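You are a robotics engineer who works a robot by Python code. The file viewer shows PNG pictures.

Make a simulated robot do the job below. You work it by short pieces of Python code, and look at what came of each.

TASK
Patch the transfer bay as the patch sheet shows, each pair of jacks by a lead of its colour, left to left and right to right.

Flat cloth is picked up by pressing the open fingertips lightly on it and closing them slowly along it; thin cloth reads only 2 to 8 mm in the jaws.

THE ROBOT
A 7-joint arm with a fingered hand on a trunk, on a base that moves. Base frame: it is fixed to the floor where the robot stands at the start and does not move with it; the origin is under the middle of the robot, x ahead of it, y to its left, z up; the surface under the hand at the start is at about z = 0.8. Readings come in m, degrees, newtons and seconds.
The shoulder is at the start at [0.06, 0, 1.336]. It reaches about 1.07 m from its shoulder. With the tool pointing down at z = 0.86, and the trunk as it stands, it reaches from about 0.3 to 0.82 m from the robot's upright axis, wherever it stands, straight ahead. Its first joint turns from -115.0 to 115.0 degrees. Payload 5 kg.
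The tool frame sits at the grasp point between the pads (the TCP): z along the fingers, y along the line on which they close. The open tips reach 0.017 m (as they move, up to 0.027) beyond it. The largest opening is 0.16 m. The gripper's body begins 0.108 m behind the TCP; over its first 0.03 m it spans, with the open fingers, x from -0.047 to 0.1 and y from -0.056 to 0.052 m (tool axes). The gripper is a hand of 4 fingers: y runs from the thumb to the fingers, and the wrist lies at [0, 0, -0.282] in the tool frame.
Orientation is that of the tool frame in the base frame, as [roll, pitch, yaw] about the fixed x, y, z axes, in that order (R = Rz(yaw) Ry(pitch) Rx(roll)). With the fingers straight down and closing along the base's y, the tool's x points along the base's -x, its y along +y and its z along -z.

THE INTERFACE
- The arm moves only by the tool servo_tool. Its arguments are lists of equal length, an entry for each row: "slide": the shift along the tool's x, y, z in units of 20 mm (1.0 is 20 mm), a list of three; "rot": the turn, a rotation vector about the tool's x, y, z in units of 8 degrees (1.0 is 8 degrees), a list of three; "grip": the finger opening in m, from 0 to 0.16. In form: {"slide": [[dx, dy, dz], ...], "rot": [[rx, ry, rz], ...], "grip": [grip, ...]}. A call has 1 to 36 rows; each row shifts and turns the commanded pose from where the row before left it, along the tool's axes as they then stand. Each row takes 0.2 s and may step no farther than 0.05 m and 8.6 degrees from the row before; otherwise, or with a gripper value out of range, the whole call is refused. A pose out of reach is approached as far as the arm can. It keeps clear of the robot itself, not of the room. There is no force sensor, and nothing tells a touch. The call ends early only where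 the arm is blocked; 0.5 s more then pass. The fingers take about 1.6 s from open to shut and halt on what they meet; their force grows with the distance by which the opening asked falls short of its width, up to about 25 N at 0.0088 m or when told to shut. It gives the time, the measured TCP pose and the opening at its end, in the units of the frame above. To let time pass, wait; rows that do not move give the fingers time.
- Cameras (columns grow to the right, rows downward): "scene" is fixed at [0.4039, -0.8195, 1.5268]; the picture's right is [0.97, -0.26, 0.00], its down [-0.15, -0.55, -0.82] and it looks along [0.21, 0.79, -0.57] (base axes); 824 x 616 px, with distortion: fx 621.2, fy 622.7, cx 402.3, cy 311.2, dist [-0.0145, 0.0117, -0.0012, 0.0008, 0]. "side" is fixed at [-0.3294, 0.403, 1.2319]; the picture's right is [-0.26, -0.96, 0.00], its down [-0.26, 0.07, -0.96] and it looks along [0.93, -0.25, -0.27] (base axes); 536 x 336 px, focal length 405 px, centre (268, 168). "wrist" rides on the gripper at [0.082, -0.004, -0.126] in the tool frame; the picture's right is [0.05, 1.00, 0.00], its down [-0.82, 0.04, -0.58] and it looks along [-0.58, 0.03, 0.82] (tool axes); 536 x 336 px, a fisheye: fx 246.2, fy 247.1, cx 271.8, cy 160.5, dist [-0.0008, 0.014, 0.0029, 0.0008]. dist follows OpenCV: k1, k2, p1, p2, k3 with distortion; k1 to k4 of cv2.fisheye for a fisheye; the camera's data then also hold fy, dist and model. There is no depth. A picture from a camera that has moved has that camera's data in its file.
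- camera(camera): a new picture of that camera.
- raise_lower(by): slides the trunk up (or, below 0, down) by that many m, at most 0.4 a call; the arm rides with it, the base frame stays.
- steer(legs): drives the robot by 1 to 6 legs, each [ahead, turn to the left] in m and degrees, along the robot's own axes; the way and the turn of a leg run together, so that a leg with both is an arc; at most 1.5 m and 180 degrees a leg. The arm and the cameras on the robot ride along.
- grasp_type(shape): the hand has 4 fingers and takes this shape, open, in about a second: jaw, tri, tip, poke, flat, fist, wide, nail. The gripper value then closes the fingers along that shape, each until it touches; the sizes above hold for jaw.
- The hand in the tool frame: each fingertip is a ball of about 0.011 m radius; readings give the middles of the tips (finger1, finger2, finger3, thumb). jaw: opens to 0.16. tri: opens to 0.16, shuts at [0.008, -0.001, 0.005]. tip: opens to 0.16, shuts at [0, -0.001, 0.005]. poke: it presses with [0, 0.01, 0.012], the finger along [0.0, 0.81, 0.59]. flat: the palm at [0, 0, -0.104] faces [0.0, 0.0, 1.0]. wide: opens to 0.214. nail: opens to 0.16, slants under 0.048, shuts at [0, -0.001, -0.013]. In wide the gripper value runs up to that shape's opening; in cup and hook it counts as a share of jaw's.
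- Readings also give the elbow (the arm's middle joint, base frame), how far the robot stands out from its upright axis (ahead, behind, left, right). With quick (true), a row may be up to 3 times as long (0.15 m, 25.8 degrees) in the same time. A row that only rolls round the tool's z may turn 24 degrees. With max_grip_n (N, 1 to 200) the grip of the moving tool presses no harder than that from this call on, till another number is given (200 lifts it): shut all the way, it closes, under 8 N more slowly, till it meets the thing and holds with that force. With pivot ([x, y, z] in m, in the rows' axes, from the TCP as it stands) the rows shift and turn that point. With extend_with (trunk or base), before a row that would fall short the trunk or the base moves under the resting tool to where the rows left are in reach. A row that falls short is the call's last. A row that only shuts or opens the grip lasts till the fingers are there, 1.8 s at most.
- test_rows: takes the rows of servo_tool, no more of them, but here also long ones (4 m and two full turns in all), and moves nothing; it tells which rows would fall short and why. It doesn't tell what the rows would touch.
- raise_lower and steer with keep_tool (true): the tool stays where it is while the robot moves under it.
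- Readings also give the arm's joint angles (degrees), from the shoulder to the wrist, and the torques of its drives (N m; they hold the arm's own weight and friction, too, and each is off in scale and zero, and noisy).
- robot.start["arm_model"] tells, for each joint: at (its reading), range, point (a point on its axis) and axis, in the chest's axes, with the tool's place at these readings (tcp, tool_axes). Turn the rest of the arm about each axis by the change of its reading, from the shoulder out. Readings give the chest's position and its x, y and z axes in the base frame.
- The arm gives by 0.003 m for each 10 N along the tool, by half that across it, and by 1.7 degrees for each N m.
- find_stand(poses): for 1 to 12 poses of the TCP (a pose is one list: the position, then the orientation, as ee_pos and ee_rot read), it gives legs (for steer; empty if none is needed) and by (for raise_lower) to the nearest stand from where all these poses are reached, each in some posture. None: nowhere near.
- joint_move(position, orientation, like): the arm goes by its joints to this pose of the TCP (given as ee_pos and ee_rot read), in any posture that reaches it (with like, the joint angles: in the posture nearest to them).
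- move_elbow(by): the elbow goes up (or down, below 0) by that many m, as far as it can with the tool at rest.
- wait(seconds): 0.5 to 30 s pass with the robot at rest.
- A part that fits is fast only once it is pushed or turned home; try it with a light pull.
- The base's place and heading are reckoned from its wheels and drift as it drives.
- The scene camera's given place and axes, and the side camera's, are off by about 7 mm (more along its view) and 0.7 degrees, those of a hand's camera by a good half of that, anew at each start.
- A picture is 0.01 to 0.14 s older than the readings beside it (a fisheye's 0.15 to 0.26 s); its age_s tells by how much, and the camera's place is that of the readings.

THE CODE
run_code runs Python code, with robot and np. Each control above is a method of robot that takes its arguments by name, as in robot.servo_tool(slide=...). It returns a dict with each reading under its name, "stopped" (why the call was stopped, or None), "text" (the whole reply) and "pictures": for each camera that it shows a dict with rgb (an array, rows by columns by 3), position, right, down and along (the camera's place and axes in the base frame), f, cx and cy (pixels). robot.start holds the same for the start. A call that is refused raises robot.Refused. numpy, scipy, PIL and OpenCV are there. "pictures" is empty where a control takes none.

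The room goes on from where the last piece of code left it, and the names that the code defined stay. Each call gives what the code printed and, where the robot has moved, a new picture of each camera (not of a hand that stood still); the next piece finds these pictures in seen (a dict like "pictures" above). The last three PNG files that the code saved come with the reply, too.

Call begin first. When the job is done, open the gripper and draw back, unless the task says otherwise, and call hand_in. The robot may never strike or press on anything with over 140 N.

Request:
begin()

```text
The code runs in /workdir/runs/start0.
time: 0.0
ee_pos: [0.4672, -0.2383, 1.2357]
ee_rot: [-180.0, 0.0, 179.9]
grip_width: 0.1601
shape: jaw
fingertips: [[0.0299, 0.0896, 0.0061], [-0.0002, 0.0905, 0.0073], [-0.0296, 0.0897, 0.0069], [0.0005, -0.0913, 0.0038]]
joint angles: [22.5, 12.8, -8.9, 111.3, -15.5, 65.7, -140.3]
joint torques: [-0.94, -18.63, -0.87, -11.17, -0.27, -0.02, -0.07]
elbow: [0.1713, -0.0527, 1.7057]
trunk travel left (down, up): [-0.945, 0.045]
robot x, y, heading: [0.0022, 0.0012, 0.3]
stands out: [0.534, 0.302, 0.345, 0.346]
chest position: [0.0009, -0.0009, 1.336]
chest axes: [[1.0, 0.0, 0.0], [0.0, 1.0, 0.0], [0.0, 0.0, 1.0]]
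at 0 s; pictures: scene, wrist, side
```

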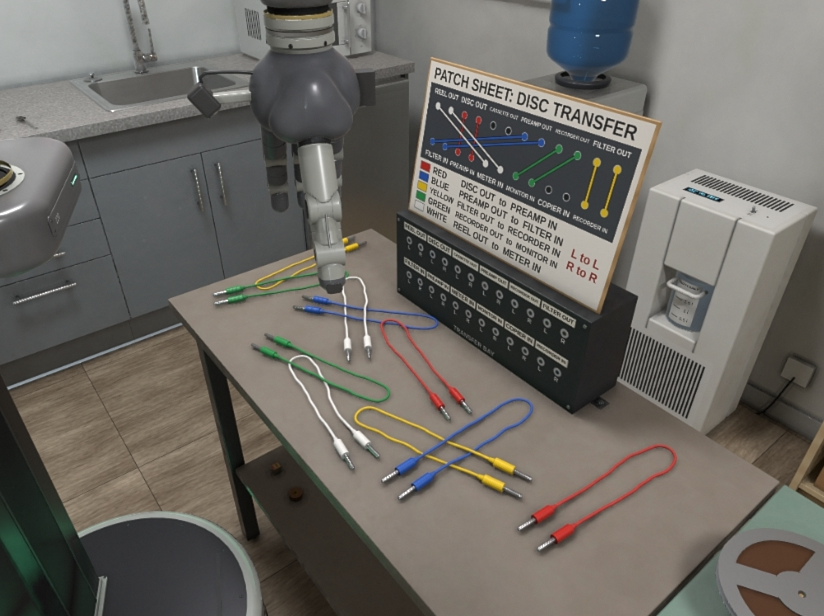

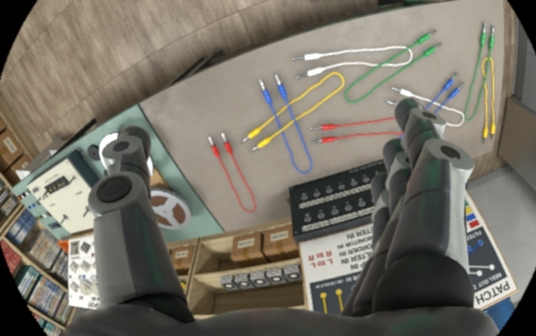

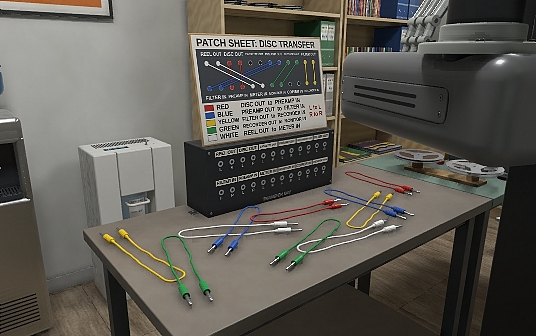

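```python
import os, cv2, time
from PIL import Image
print(os.getcwd(), os.listdir('.'))
s=robot.start
for k,v in s.items():
    if k!='pictures': print(k, v)
for c,p in s['pictures'].items():
    print(c,{k:v for k,v in p.items() if k!='rgb'})
def crop(p,box,sc,name):
    im=Image.fromarray(p['rgb']).crop(box)
    im=im.resize((int(im.width*sc),int(im.height*sc)),Image.LANCZOS); im.save(name)
crop(s['pictures']['scene'],(380,40,680,430),3.2,'a.png')
crop(s['pictures']['side'],(170,20,350,230),5,'b.png')
crop(s['pictures']['scene'],(180,210,700,580),2.6,'c.png')
```

```text
/workdir/runs/start0 ['now.json', '.link', '.new', '.mark', '.shown', 'printed.txt', 'pics']
stopped None
text time: 0.0
ee_pos: [0.4672, -0.2383, 1.2357]
ee_rot: [-180.0, 0.0, 179.9]
grip_width: 0.1601
shape: jaw
fingertips: [[0.0299, 0.0896, 0.0061], [-0.0002, 0.0905, 0.0073], [-0.0296, 0.0897, 0.0069], [0.0005, -0.0913, 0.0038]]
joint angles: [22.5, 12.8, -8.9, 111.3, -15.5, 65.7, -140.3]
joint torques: [-0.94, -18.63, -0.87, -11.17, -0.27, -0.02, -0.07]
elbow: [0.1713, -0.0527, 1.7057]
trunk travel left (down, up): [-0.945, 0.045]
robot x, y, heading: [0.0022, 0.0012, 0.3]
stands out: [0.534, 0.302, 0.345, 0.346]
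chest position: [0.0009, -0.0009, 1.336]
chest axes: [[1.0, 0.0, 0.0], [0.0, 1.0, 0.0], [0.0, 0.0, 1.0]]
time 0.0
ee_pos [0.4672, -0.2383, 1.2357]
ee_rot [-180.0, 0.0, 179.9]
grip_width 0.1601
shape jaw
fingertips [[0.0299, 0.0896, 0.0061], [-0.0002, 0.0905, 0.0073], [-0.0296, 0.0897, 0.0069], [0.0005, -0.0913, 0.0038]]
joint angles [22.5, 12.8, -8.9, 111.3, -15.5, 65.7, -140.3]
joint torques [-0.94, -18.63, -0.87, -11.17, -0.27, -0.02, -0.07]
elbow [0.1713, -0.0527, 1.7057]
trunk travel left (down, up) [-0.945, 0.045]
robot x, y, heading [0.0022, 0.0012, 0.3]
stands out [0.534, 0.302, 0.345, 0.346]
chest position [0.0009, -0.0009, 1.336]
chest axes [[1.0, 0.0, 0.0], [0.0, 1.0, 0.0], [0.0, 0.0, 1.0]]
arm_model {'at': [22.47, 12.82, -8.87, 111.32, -15.53, 65.7, -140.34], 'range': [[-112.0, 112.0], [-18.0, 155.0], [-147.0, 147.0], [2.0, 147.0], [-164.0, 164.0], [-164.0, 164.0], [-172.0, 172.0]], 'point': [[0.06, 0.0, -0.0999], [0.0599, 0.0, 0.0001], [0.0837, -0.0098, 0.1132], [0.1721, -0.053, 0.3686], [0.2797, -0.1194, 0.3311], [0.4668, -0.2384, 0.1817], [0.4668, -0.2384, 0.1117]], 'axis': [[0.0, 0.0, -1.0], [0.3822, 0.9241, 0.0], [0.205, -0.0848, 0.9751], [0.5166, 0.8556, -0.0342], [0.6999, -0.4449, -0.5588], [0.6667, 0.5527, -0.5001], [0.0001, 0.0001, -1.0]], 'slides': [False, False, False, False, False, False, False], 'tcp': [0.4668, -0.2383, -0.1], 'tool_axes': [[-1.0, 0.0001, -0.0001], [0.0001, 1.0, 0.0001], [0.0001, 0.0001, -1.0]]}
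scene {'position': array([ 0.4039, -0.8195,  1.5268]), 'right': array([ 0.9666, -0.2562,  0.    ]), 'down': array([-0.146 , -0.551 , -0.8217]), 'along': array([ 0.2105,  0.7942, -0.57  ]), 'f': 621.2, 'cx': 402.3, 'cy': 311.2, 'fy': 622.7, 'dist': array([-0.0145,  0.0117, -0.0012,  0.0008,  0.    ]), 'model': 'radial', 'age_s': 0.026}
wrist {'position': array([ 0.3867, -0.2436,  1.3607]), 'right': array([-5.180e-02,  9.987e-01, -9.000e-04]), 'down': array([0.8151, 0.0428, 0.5778]), 'along': array([ 0.5771,  0.0293, -0.8162]), 'f': 246.2, 'cx': 271.8, 'cy': 160.5, 'fy': 247.1, 'dist': array([-0.0008,  0.014 ,  0.0029,  0.0008]), 'model': 'fisheye', 'age_s': 0.18}
side {'position': array([-0.3294,  0.403 ,  1.2319]), 'right': array([-0.2648, -0.9643,  0.    ]), 'down': array([-0.2611,  0.0717, -0.9626]), 'along': array([ 0.9283, -0.2549, -0.2708]), 'f': 405.2, 'cx': 268.0, 'cy': 168.0, 'age_s': 0.022}
at 0 s; pictures: a.png, b.png, c.png
```

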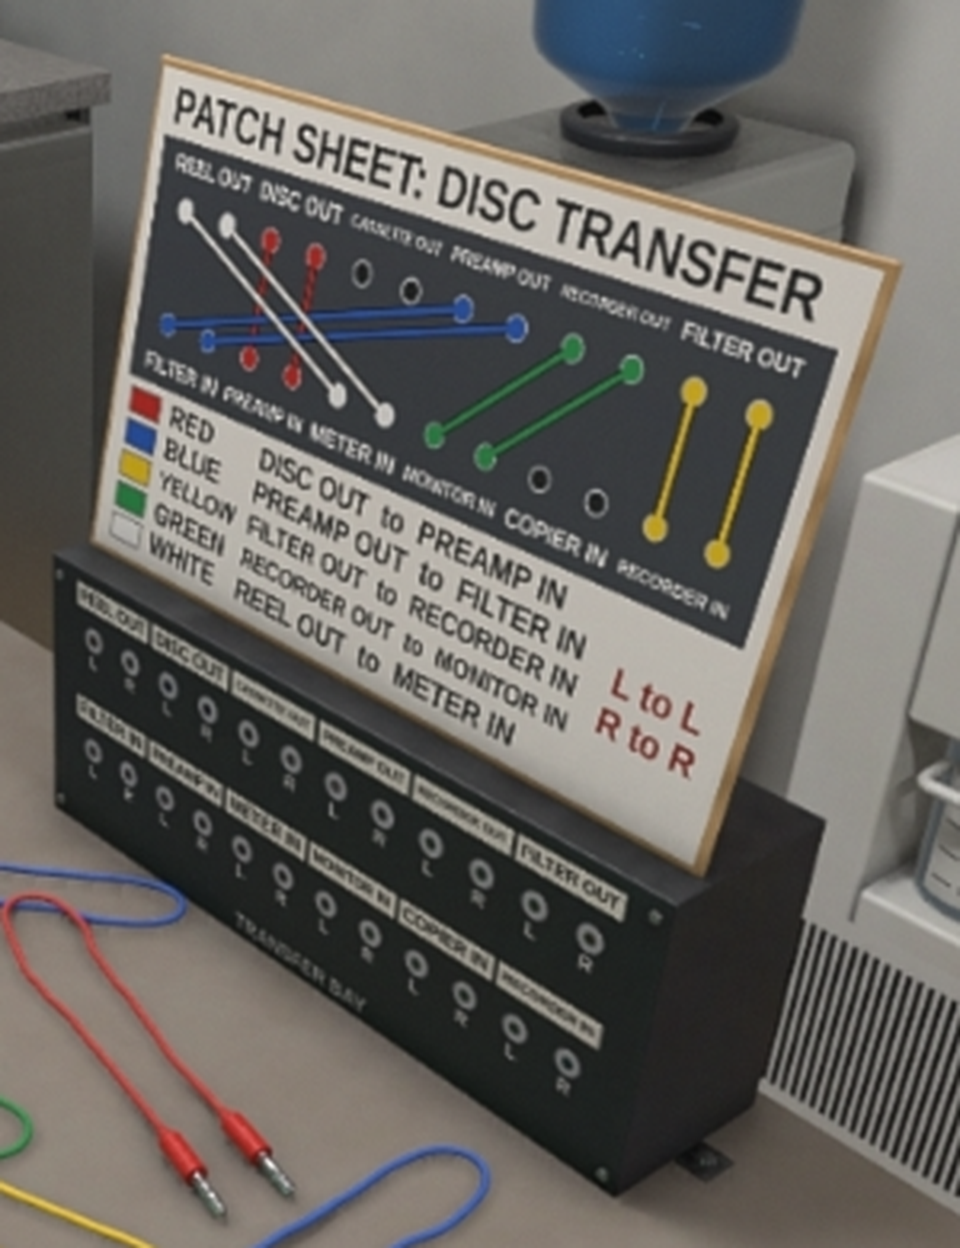

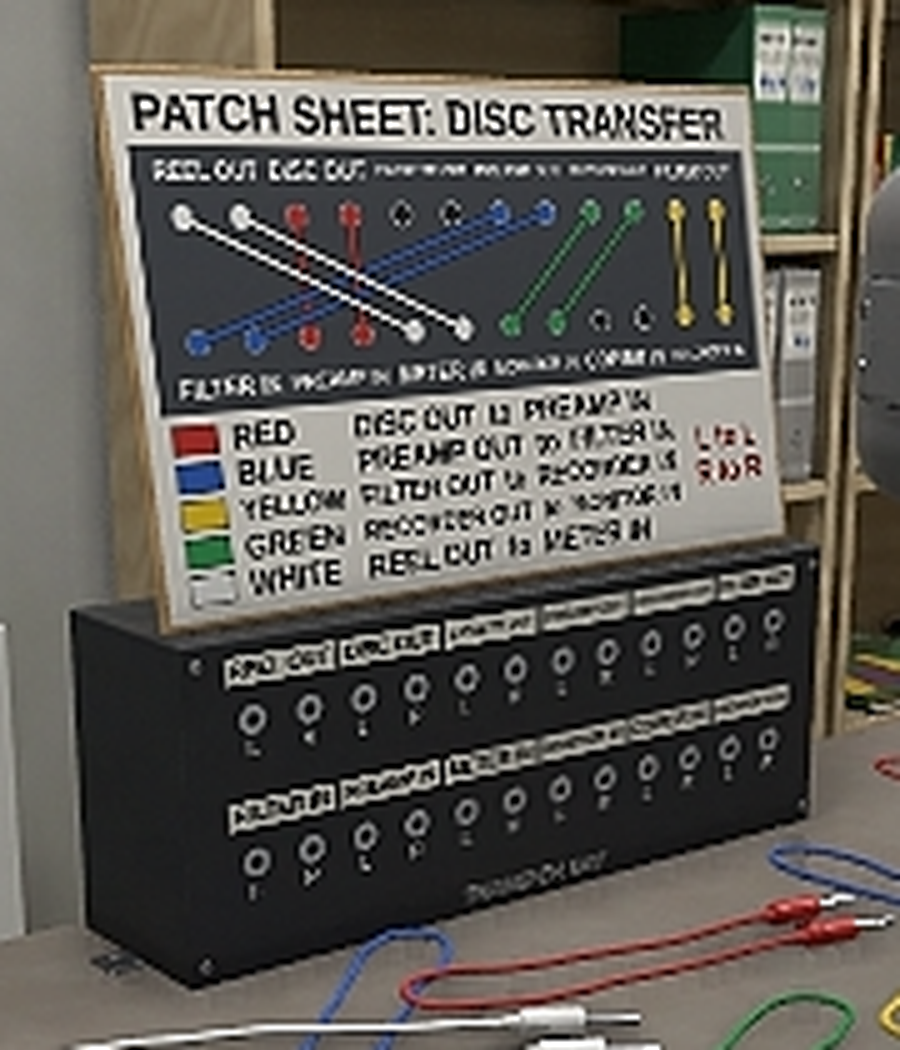

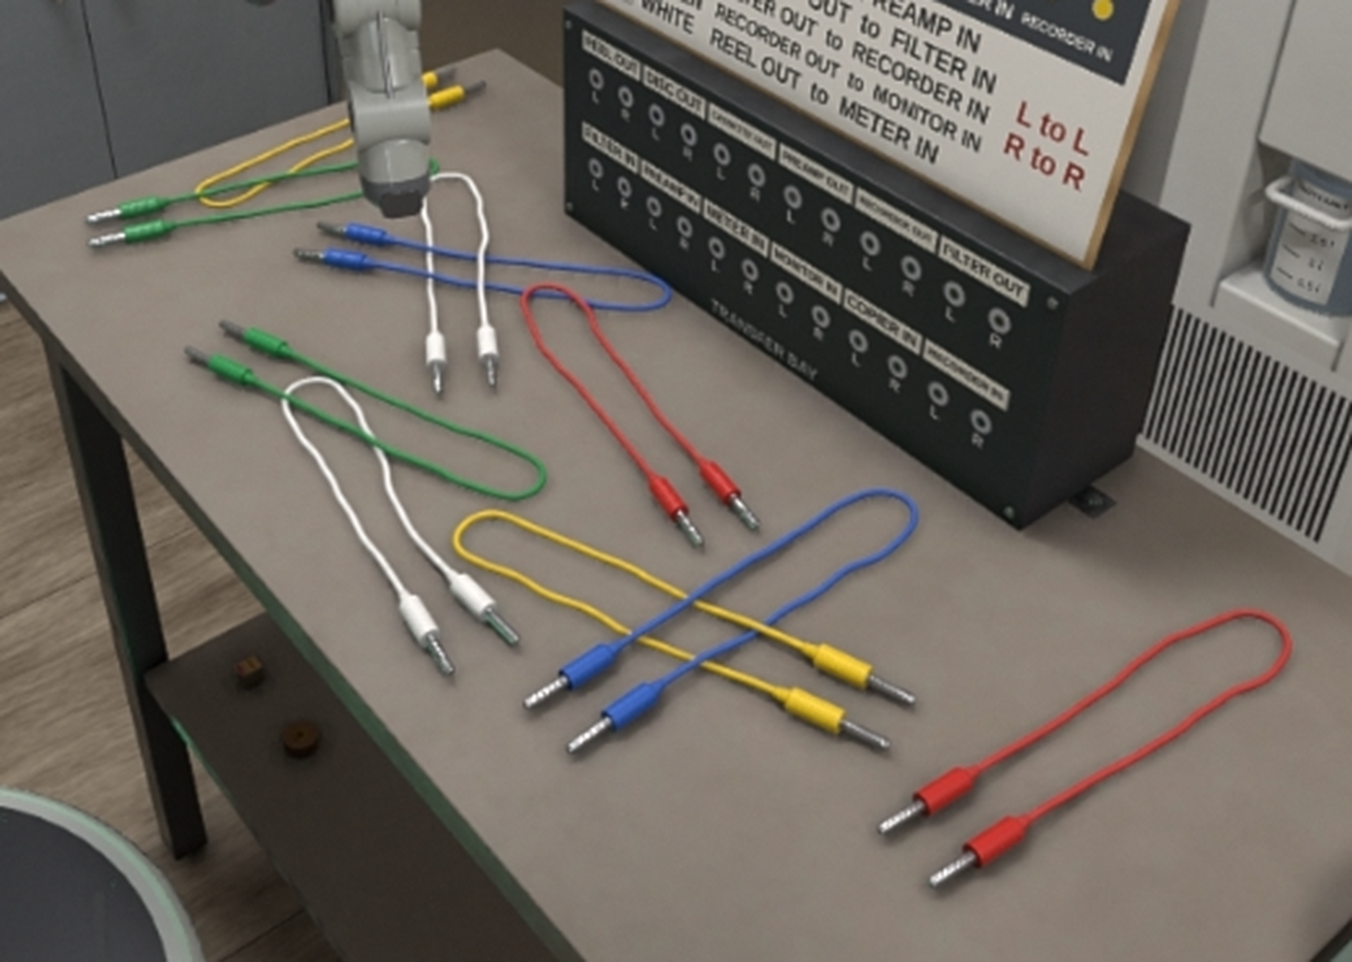

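```python
lib = r'''
import numpy as np, cv2, time, pickle
from PIL import Image, ImageDraw
from scipy.spatial.transform import Rotation as Rot
from scipy.optimize import least_squares
np.set_printoptions(precision=4, suppress=True, linewidth=160)
def camR(p): return np.array([p['right'],p['down'],p['along']],float)
def proj(p,X):
    X=np.atleast_2d(np.array(X,float)); c=(X-p['position'])@camR(p).T
    fx=p['f']; fy=p.get('fy',fx); m=p.get('model',None)
    if m=='fisheye':
        r=np.hypot(c[:,0],c[:,1]); th=np.arctan2(r,c[:,2]); k=p['dist']
        td=th*(1+k[0]*th**2+k[1]*th**4+k[2]*th**6+k[3]*th**8)
        x=c[:,0]/np.maximum(r,1e-12)*td; y=c[:,1]/np.maximum(r,1e-12)*td
    else:
        x=c[:,0]/c[:,2]; y=c[:,1]/c[:,2]
        if m=='radial':
            k1,k2,p1,p2,k3=p['dist']; r2=x*x+y*y; g=1+k1*r2+k2*r2*r2+k3*r2**3
            x,y=x*g+2*p1*x*y+p2*(r2+2*x*x), y*g+p1*(r2+2*y*y)+2*p2*x*y
    return np.stack([fx*x+p['cx'],fy*y+p['cy']],1)
def ray(p,uv):
    uv=np.atleast_2d(np.array(uv,float)); fx=p['f']; fy=p.get('fy',fx); m=p.get('model',None)
    x=(uv[:,0]-p['cx'])/fx; y=(uv[:,1]-p['cy'])/fy
    if m=='fisheye':
        td=np.hypot(x,y); th=td.copy(); k=p['dist']
        for _ in range(12):
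            f=th*(1+k[0]*th**2+k[1]*th**4+k[2]*th**6+k[3]*th**8)-td
            th-=f/(1+3*k[0]*th**2+5*k[1]*th**4+7*k[2]*th**6+9*k[3]*th**8)
        s=np.sin(th)/np.maximum(td,1e-12); d=np.stack([x*s,y*s,np.cos(th)],1)
    else:
        if m=='radial':
            k1,k2,p1,p2,k3=p['dist']; x0,y0=x.copy(),y.copy()
            for _ in range(10):
                r2=x*x+y*y; g=1+k1*r2+k2*r2*r2+k3*r2**3
                x,y=(x0-2*p1*x*y-p2*(r2+2*x*x))/g,(y0-p1*(r2+2*y*y)-2*p2*x*y)/g
        d=np.stack([x,y,np.ones_like(x)],1)
    d=d@np.linalg.inv(camR(p)).T
    return d/np.linalg.norm(d,axis=1,keepdims=True)
def onplane(p,uv,p0,n=(0,0,1)):
    d=ray(p,uv); n=np.array(n,float)
    if np.isscalar(p0): p0=np.array([0,0,p0])
    t=((np.array(p0)-p['position'])@n)/(d@n)
    return p['position']+d*t[:,None]
def tri(obs):
    A=np.zeros((3,3)); b=np.zeros(3)
    for p,uv in obs:
        d=ray(p,uv)[0]; M=np.eye(3)-np.outer(d,d); A+=M; b+=M@p['position']
    X=np.linalg.solve(A,b)
    return X,[float(np.round(np.linalg.norm(proj(p,X)[0]-np.array(uv)),2)) for p,uv in obs]
def crop(p,box,sc,name=None,pts=None,grid=0,gain=1.0):
    rgb=p['rgb'] if isinstance(p,dict) else p
    if gain!=1.0: rgb=(255*(rgb/255.)**(1/gain)).astype(np.uint8)
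    box=[int(round(b)) for b in box]
    im=Image.fromarray(rgb).crop(box)
    im=im.resize((int(im.width*sc),int(im.height*sc)),Image.BICUBIC)
    d=ImageDraw.Draw(im)
    if grid:
        for u in range((box[0]//grid+1)*grid,box[2],grid):
            x=(u-box[0]+.5)*sc; d.line([x,0,x,8],fill=(0,255,255)); d.text((x+2,8),str(u),fill=(0,255,255))
        for v in range((box[1]//grid+1)*grid,box[3],grid):
            y=(v-box[1]+.5)*sc; d.line([0,y,8,y],fill=(0,255,255)); d.text((10,y-4),str(v),fill=(0,255,255))
    if pts is not None:
        for q in np.atleast_2d(pts):
            x=(q[0]-box[0]+.5)*sc; y=(q[1]-box[1]+.5)*sc
            d.line([x-4,y,x+4,y],fill=(255,0,255)); d.line([x,y-4,x,y+4],fill=(255,0,255))
    if name: im.save(name)
    return im
def hcat(ims,name=None):
    W=sum(i.width for i in ims); H=max(i.height for i in ims); o=Image.new('RGB',(W,H)); x=0
    for i in ims: o.paste(i,(x,0)); x+=i.width
    if name: o.save(name)
    return o
def vcat(ims,name=None):
    W=max(i.width for i in ims); H=sum(i.height for i in ims); o=Image.new('RGB',(W,H)); y=0
    for i in ims: o.paste(i,(0,y)); y+=i.height
    if name: o.save(name)
    return o
def rpy2R(r): return Rot.from_euler('xyz',r,degrees=True).as_matrix()
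def R2rpy(R): return Rot.from_matrix(R).as_euler('xyz',degrees=True)
def unit(v): v=np.array(v,float); return v/np.linalg.norm(v)
'''
open('lib.py','w').write(lib); exec(lib)
P0=robot.start['pictures']; sc0=P0['scene']; sd0=P0['side']; wr0=P0['wrist']
def A(x,y): return (380+x/3.2-.5,40+y/3.2-.5)
def B(x,y): return (170+x/5-.5,20+y/5-.5)
for n,a,b in [('T1',A(94,641),B(253,718)),('T12',A(589,939),B(773,620)),('B1',A(93,751),B(257,862)),('B12',A(567,1063),B(768,739)),('botL',A(55,810),B(195,990)),('botR',A(620,1196),B(810,815)),('topR',A(680,905),B(818,548)),('sheetTL',A(163,55),B(92,68)),('sheetTR',A(900,263),B(750,88))]:
    print(n,tri([(sc0,a),(sd0,b)]))
def C(x,y): return (180+x/2.6-.5,210+y/2.6-.5)
for q in [(882,829),(922,803),(970,775),(935,882),(975,855),(1022,826),(1260,612),(0,275),(497,50),(580,960)]:
    print(q,onplane(sc0,C(*q),0.807))
```

```text
T1 (array([0.702 , 0.2465, 0.9445]), [5.2, 3.89])
T12 (array([ 0.8576, -0.1168,  0.9448]), [6.33, 3.09])
B1 (array([0.7023, 0.2466, 0.8641]), [4.93, 3.76])
B12 (array([ 0.8583, -0.1173,  0.8648]), [6.06, 3.06])
botL (array([0.6868, 0.2839, 0.799 ]), [5.21, 4.2])
botR (array([ 0.8777, -0.1587,  0.8034]), [5.74, 2.83])
topR (array([ 0.8781, -0.1549,  0.9872]), [6.1, 2.79])
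sheetTL (array([0.7552, 0.3113, 1.2736]), [5.44, 3.85])
sheetTR (array([ 0.9405, -0.1198,  1.2752]), [7.57, 3.03])
(882, 829) [[ 0.6901 -0.3549  0.807 ]]
(922, 803) [[ 0.7171 -0.3454  0.807 ]]
(970, 775) [[ 0.7496 -0.3356  0.807 ]]
(935, 882) [[ 0.7034 -0.3908  0.807 ]]
(975, 855) [[ 0.73   -0.3817  0.807 ]]
(1022, 826) [[ 0.7615 -0.372   0.807 ]]
(1260, 612) [[ 0.9698 -0.2729  0.807 ]]
(0, 275) [[0.2312 0.2845 0.807 ]]
(497, 50) [[0.6858 0.5543 0.807 ]]
(580, 960) [[ 0.519  -0.3861  0.807 ]]
at 0 s; pictures: none, as the robot has not moved
```

```python
lib2 = r'''
ST={'r':robot.start,'grip':0.16}
def upd(r):
    if r.get('ee_pos') is not None: ST['r']=r
    return r
def pose():
    r=ST['r']; return np.array(r['ee_pos'],float), rpy2R(r['ee_rot'])
def mkrows(p0,R0,p1,R1,step=0.03,astep=6.0,n=None):
    dp=np.array(p1,float)-p0; rv=Rot.from_matrix(R0.T@R1).as_rotvec()
    if n is None: n=max(1,int(np.ceil(max(np.linalg.norm(dp)/step,np.degrees(np.linalg.norm(rv))/astep))))
    S=[];Q=[]
    for i in range(n):
        Ri=R0@Rot.from_rotvec(rv*i/n).as_matrix()
        S.append((Ri.T@dp/n/0.02).tolist()); Q.append((np.degrees(rv)/n/8).tolist())
    return S,Q
def path_rows(wps,step=0.03,astep=6.0,start=None):
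    p,R=pose() if start is None else start; S=[];Q=[]
    for p1,R1 in wps:
        p1=p if p1 is None else np.array(p1,float); R1=R if R1 is None else R1
        s,q=mkrows(p,R,p1,R1,step,astep); S+=s;Q+=q; p,R=p1,R1
    return S,Q,p,R
def go(wps,grip=None,step=0.03,astep=6.0,quiet=True,start=None,**kw):
    if grip is not None: ST['grip']=grip
    S,Q,p,R=path_rows(wps,step,astep,start)
    for i in range(0,len(S),36):
        r=upd(robot.servo_tool(slide=S[i:i+36],rot=Q[i:i+36],grip=[ST['grip']]*len(S[i:i+36]),**kw))
        if r['stopped']: print('STOPPED',r['stopped']); break
    pm,Rm=pose(); e=pm-p; ea=np.degrees(np.linalg.norm(Rot.from_matrix(R.T@Rm).as_rotvec()))
    if not quiet or np.linalg.norm(e)>0.003 or ea>1.5: print('at',pm,'err mm',e*1000,'ang',round(ea,2),'w',r['grip_width'],'q',r['joint angles'])
    return r
def mv(p=None,R=None,**kw): return go([(p,R)],**kw)
def grip(w,n=1,**kw):
    ST['grip']=w
    return upd(robot.servo_tool(slide=[[0,0,0]]*n,rot=[[0,0,0]]*n,grip=[w]*n,**kw))
def test(wps,start=None):
    S,Q,p,R=path_rows(wps,0.1,20,start)
    return robot.test_rows(slide=S,rot=Q,grip=[ST['grip']]*len(S))
def cam(c='wrist'):
    r=robot.camera(camera=c); upd(r); p=r['pictures'][c]; p['tp'],p['tR']=pose(); return p
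'''
open('lib2.py','w').write(lib2); exec(lib2)
r=upd(robot.grasp_type(shape='nail')); print(r['text'])
p,R=pose()
r=mv(p,Rot.from_euler('z',-75,degrees=True).as_matrix()@R,quiet=False)
print(r['text']); print(r['pictures'].keys())
ims=[]
for w in [0.06,0.03,0.015,0.0]:
    r=grip(w); print(w,r['grip_width'],r['fingertips'],r['time'])
    c=cam('scene'); ims.append(crop(c,(170,20,450,320),2.2))
vcat([hcat(ims[:2]),hcat(ims[2:])],'a.png')
```

```text
time: 0.9
ee_pos: [0.4672, -0.2383, 1.2357]
ee_rot: [-180.0, 0.0, 179.9]
grip_width: 0.1601
shape: nail
fingertips: [[0.0307, 0.1231, -0.0136], [-0.0002, 0.0905, 0.0073], [-0.0303, 0.123, -0.0145], [-0.0002, -0.0934, 0.0039]]
joint angles: [22.5, 12.8, -8.9, 111.3, -15.5, 65.7, -140.4]
joint torques: [-1.5, -18.6, -0.94, -11.11, -0.21, -0.03, -0.09]
elbow: [0.1713, -0.0527, 1.7057]
trunk travel left (down, up): [-0.945, 0.045]
robot x, y, heading: [0.0022, 0.0012, 0.3]
stands out: [0.534, 0.302, 0.345, 0.347]
chest position: [0.0009, -0.0009, 1.336]
chest axes: [[1.0, 0.0, 0.0], [0.0, 1.0, 0.0], [0.0, 0.0, 1.0]]
at [ 0.4661 -0.2365  1.2362] err mm [-1.1  1.8  0.5] ang 0.17 w 0.1601 q [14.3, 13.3, -18.0, 111.4, -13.0, 65.9, -67.4]
time: 4.0
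ee_pos: [0.4661, -0.2365, 1.2362]
ee_rot: [-179.9, -0.1, 104.8]
grip_width: 0.1601
shape: nail
fingertips: [[0.0304, 0.125, -0.0151], [-0.0002, 0.0905, 0.0073], [-0.0303, 0.1248, -0.015], [-0.0002, -0.0934, 0.0039]]
joint angles: [14.3, 13.3, -18.0, 111.4, -13.0, 65.9, -67.4]
joint torques: [-1.03, -18.8, -1.68, -10.9, -0.21, -0.13, -0.17]
elbow: [0.1778, -0.0422, 1.705]
joints allow a turn about the tool's z of: [350.0, -110.0]
trunk travel left (down, up): [-0.945, 0.045]
robot x, y, heading: [0.0022, 0.0012, 0.3]
stands out: [0.612, 0.302, 0.345, 0.345]
chest position: [0.0009, -0.0008, 1.336]
chest axes: [[1.0, 0.0, -0.0001], [0.0, 1.0, 0.0], [0.0001, 0.0, 1.0]]
dict_keys([])
0.06 0.0603 [[0.0299, 0.1227, -0.0142], [0.0001, 0.0367, -0.0035], [-0.0301, 0.1234, -0.014], [0.0002, -0.041, -0.0021]] 6.5
0.03 0.0317 [[0.0296, 0.1248, -0.0156], [0.0002, 0.0268, -0.012], [-0.0295, 0.1251, -0.0155], [0.0002, -0.0324, -0.0133]] 7.5
0.015 0.0136 [[0.0306, 0.1224, -0.0124], [-0.0001, 0.0149, -0.0122], [-0.0294, 0.1235, -0.0139], [-0.0005, -0.0197, -0.0141]] 8.8
0.0 0.0 [[0.0295, 0.1236, -0.0136], [0.0003, 0.0066, -0.0113], [-0.0298, 0.1235, -0.0143], [-0.0004, -0.011, -0.0133]] 9.9
at 10 s; pictures: scene, wrist, side, a.png
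```

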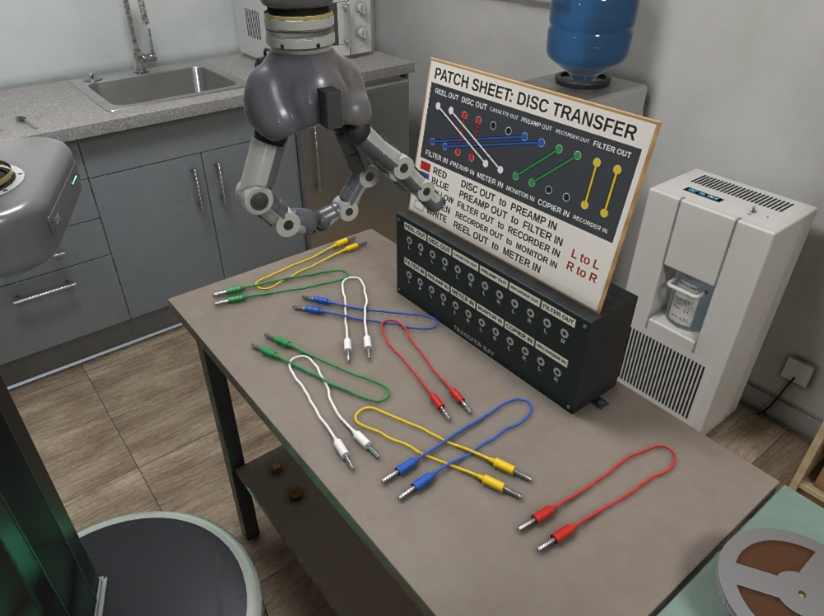

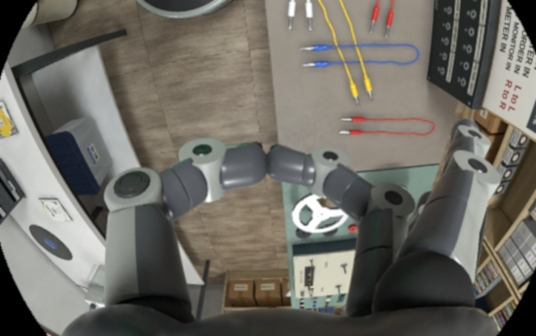

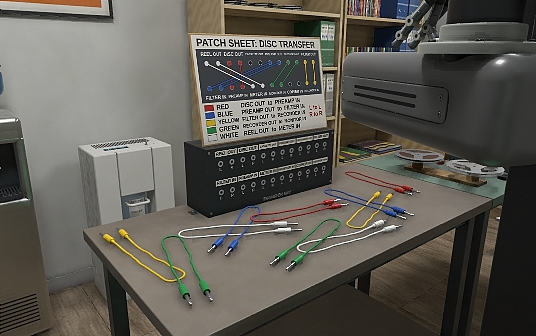

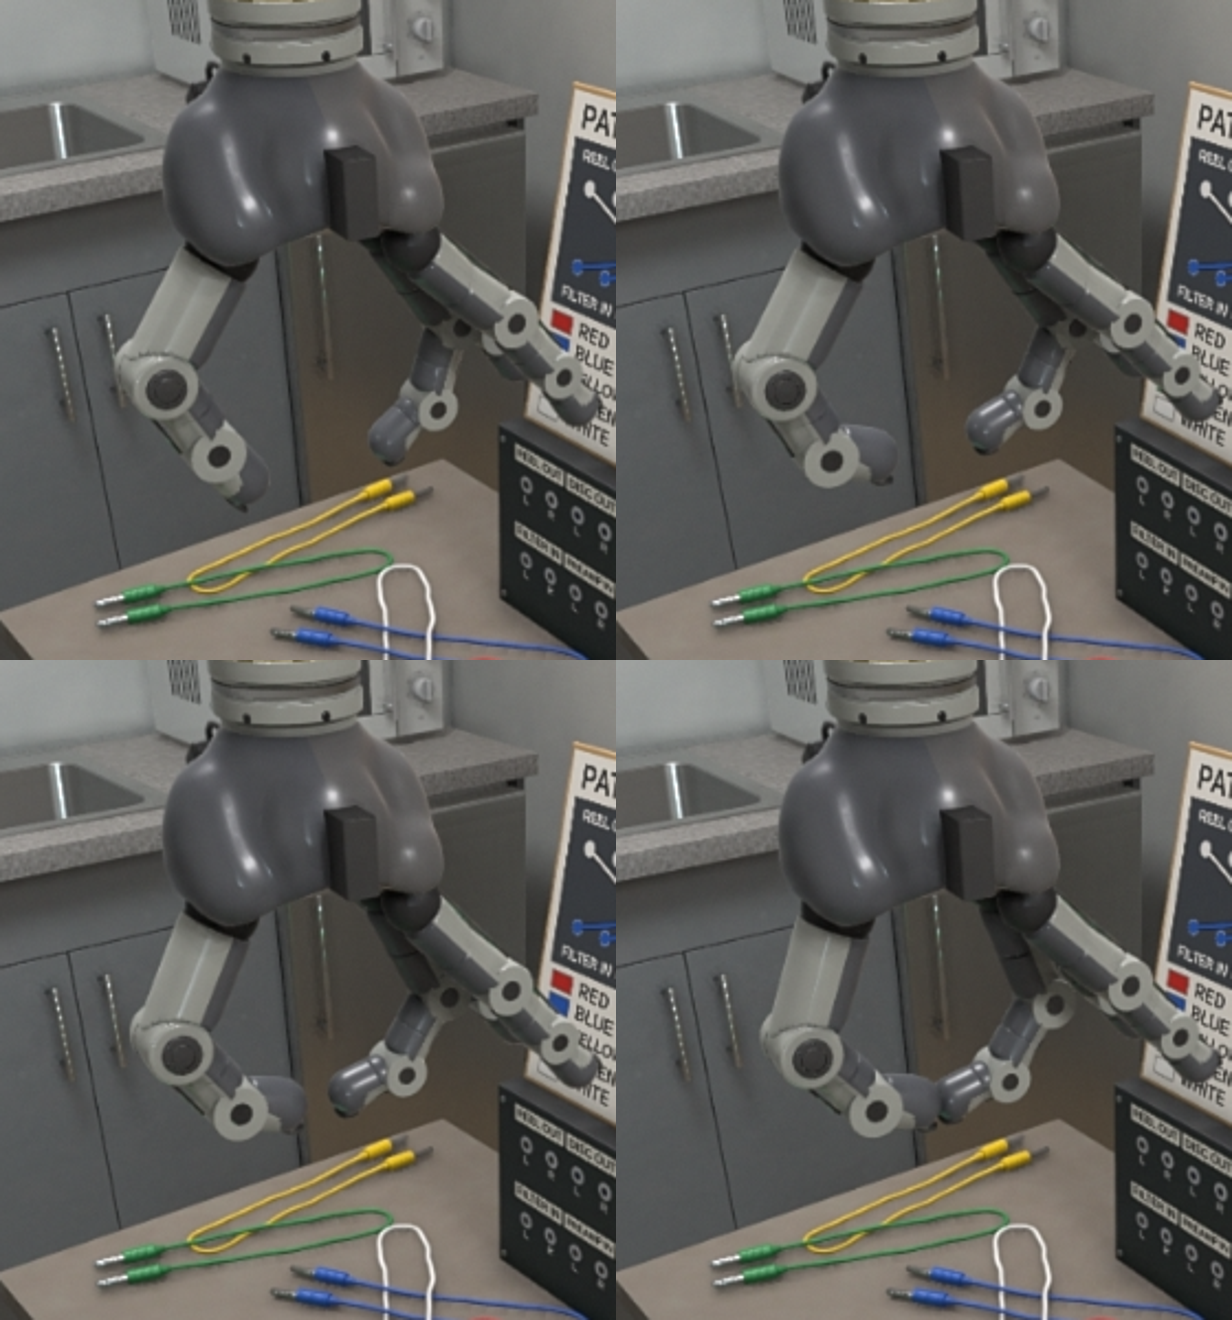

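```python
ims=[];wi=[]
for sh in ['tip','tri','jaw']:
    r=upd(robot.grasp_type(shape=sh))
    for w in [0.03,0.014]:
        r=grip(w); print(sh,w,r['grip_width'],r['fingertips'],r['time'])
        c=cam('scene'); ims.append(crop(c,(200,80,460,280),2.4))
        c=cam('wrist'); wi.append(crop(c,(60,40,536,336),1.4))
vcat([hcat(ims[:2]),hcat(ims[2:4]),hcat(ims[4:])],'a.png')
vcat([hcat(wi[:2]),hcat(wi[2:4]),hcat(wi[4:])],'b.png')
```

```text
tip 0.03 0.0311 [[0.0305, 0.1251, -0.0151], [-0.0004, 0.0242, 0.0055], [-0.0304, 0.1205, -0.0099], [-0.0003, -0.0284, 0.0043]] 13.9
tip 0.014 0.0122 [[0.0307, 0.1234, -0.014], [0.0001, 0.0141, 0.0048], [-0.0299, 0.1225, -0.014], [0.0001, -0.0184, 0.0034]] 15.2
tri 0.03 0.0288 [[0.0302, 0.0243, 0.0066], [0.0005, 0.0245, 0.0072], [-0.0295, 0.1251, -0.0146], [0.0005, -0.0272, 0.0038]] 19.1
tri 0.014 0.0152 [[0.0295, 0.0167, 0.0052], [-0.0001, 0.0147, 0.0062], [-0.03, 0.1191, -0.0105], [-0.0003, -0.0179, 0.0032]] 20.1
jaw 0.03 0.0288 [[0.03, 0.0242, 0.0059], [0.0, 0.024, 0.0064], [-0.0301, 0.0244, 0.0063], [-0.0004, -0.0263, 0.0032]] 24.1
jaw 0.014 0.0144 [[0.0297, 0.0185, 0.0062], [-0.0005, 0.0165, 0.0053], [-0.0295, 0.0165, 0.0061], [-0.0005, -0.017, 0.0031]] 25.1
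at 25 s; pictures: scene, wrist, side, a.png, b.png
```

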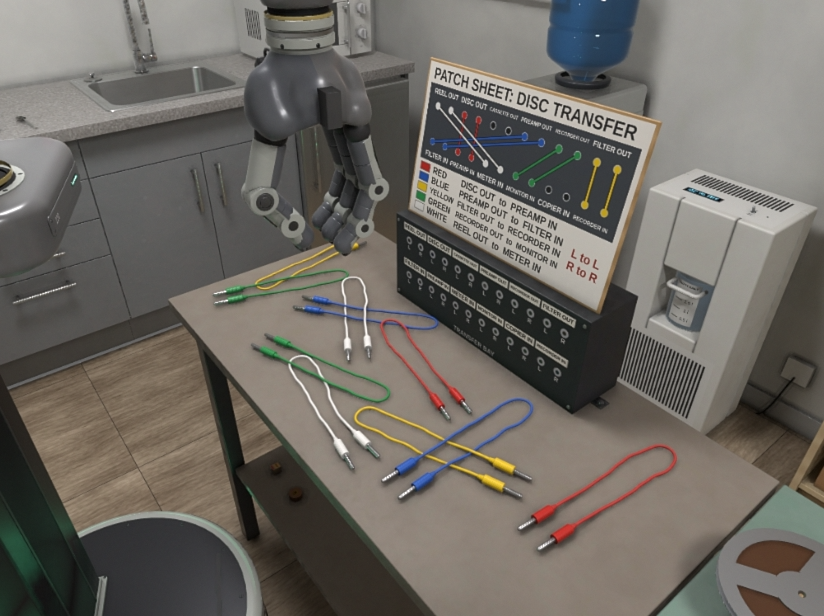

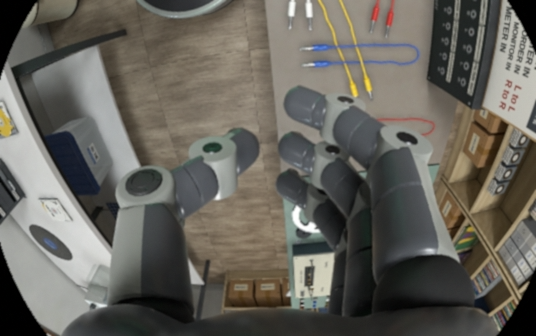

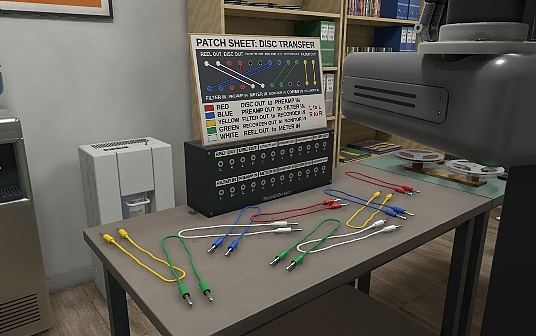

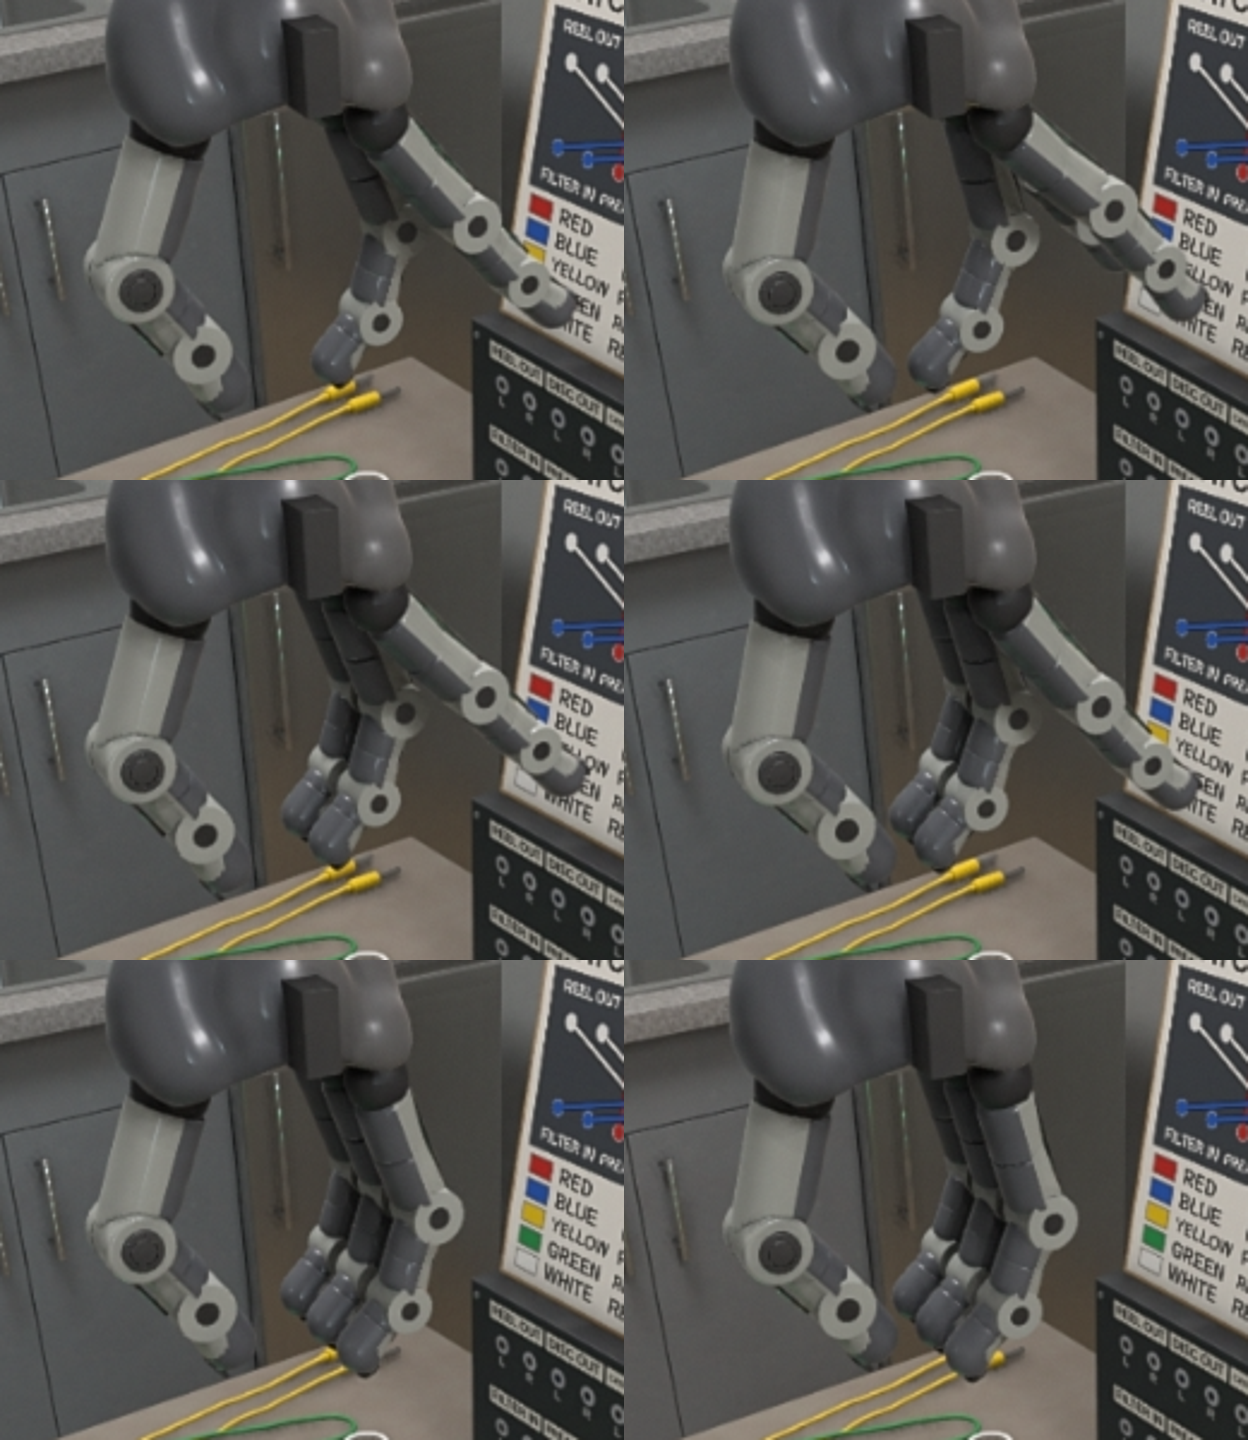

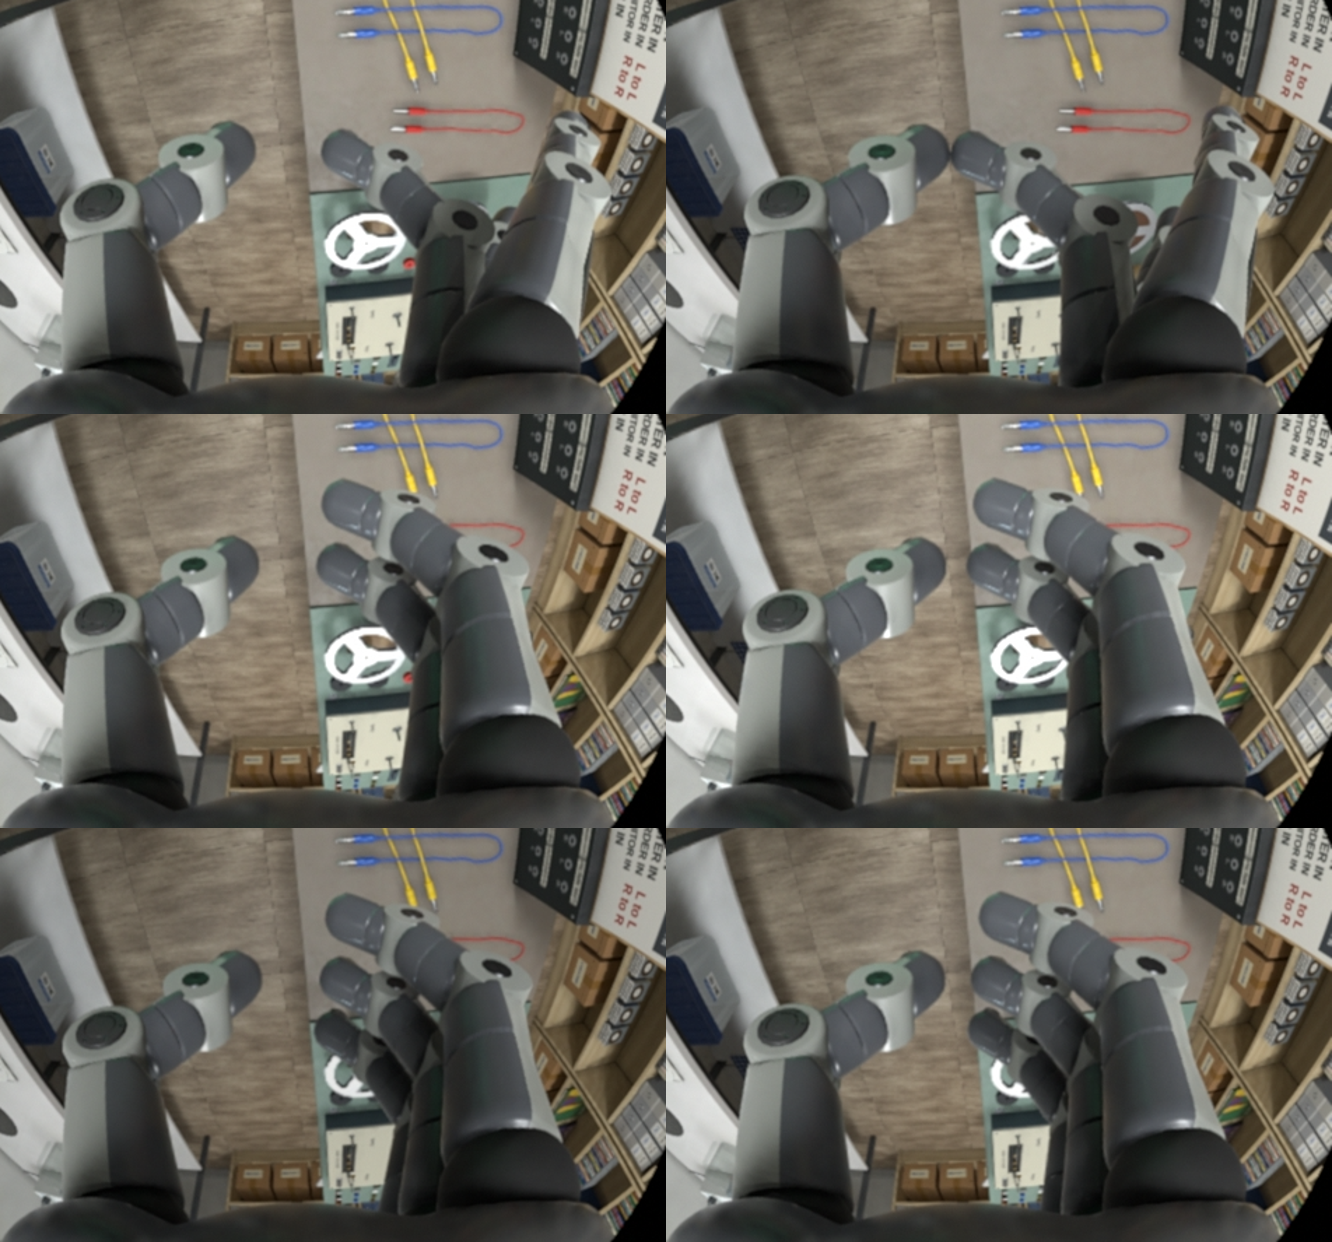

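```python
r=upd(robot.grasp_type(shape='tip')); ST['grip']=0.16
UP=np.array([0,0,1.])
BAY={'c':np.array([0.780,0.065,0.8]),'yaw':23.2}
def axes():
    a=np.radians(BAY['yaw']); return np.array([np.cos(a),np.sin(a),0]),np.array([-np.sin(a),np.cos(a),0])
def bay(n_,l_,z):
    n,l=axes(); p=BAY['c']+n*n_+l*l_; p[2]=z; return p
def tobay(p):
    n,l=axes(); p=np.array(p); d=p-BAY['c']; return np.stack([d@n,d@l,p[...,2]],-1)
def Rtool(yaw,tilt,roll=0):
    a=np.radians(yaw); t=np.radians(tilt); n=np.array([np.cos(a),np.sin(a),0])
    z=n*np.sin(t)-UP*np.cos(t); x=-n*np.cos(t)-UP*np.sin(t); y=np.cross(z,x)
    return Rot.from_rotvec(n*np.radians(roll)).as_matrix()@np.stack([x,y,z],1)
CAL=[]
r=go([([0.5,-0.1,1.15],Rtool(0,10)),(bay(-0.12,0,0.98),Rtool(23.2,30))],quiet=False)
upd(robot.wait(seconds=0.5))
c=cam(); CAL.append(c); print({k:v for k,v in c.items() if k!='rgb'})
crop(c,(0,0,536,336),2.6,'a.png')
```

```text
at [0.6712 0.0174 0.9795] err mm [ 1.4962 -0.327  -0.5   ] ang 0.2 w 0.1599 q [24.2, 48.9, 23.0, 113.0, 5.1, -5.5, -128.0]
{'position': array([ 0.5516, -0.0396,  1.0484]), 'right': array([-0.4307,  0.9021, -0.0265]), 'down': array([0.3674, 0.2021, 0.9079]), 'along': array([ 0.8243,  0.3813, -0.4185]), 'f': 246.2, 'cx': 271.8, 'cy': 160.5, 'fy': 247.1, 'dist': array([-0.0008,  0.014 ,  0.0029,  0.0008]), 'model': 'fisheye', 'age_s': 0.161, 'tp': array([0.6715, 0.017 , 0.9796]), 'tR': array([[-0.7972, -0.3899,  0.4609],
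       [-0.3384,  0.9208,  0.1938],
       [-0.5   , -0.0015, -0.866 ]])}
at 31 s; pictures: scene, wrist, side, a.png
```

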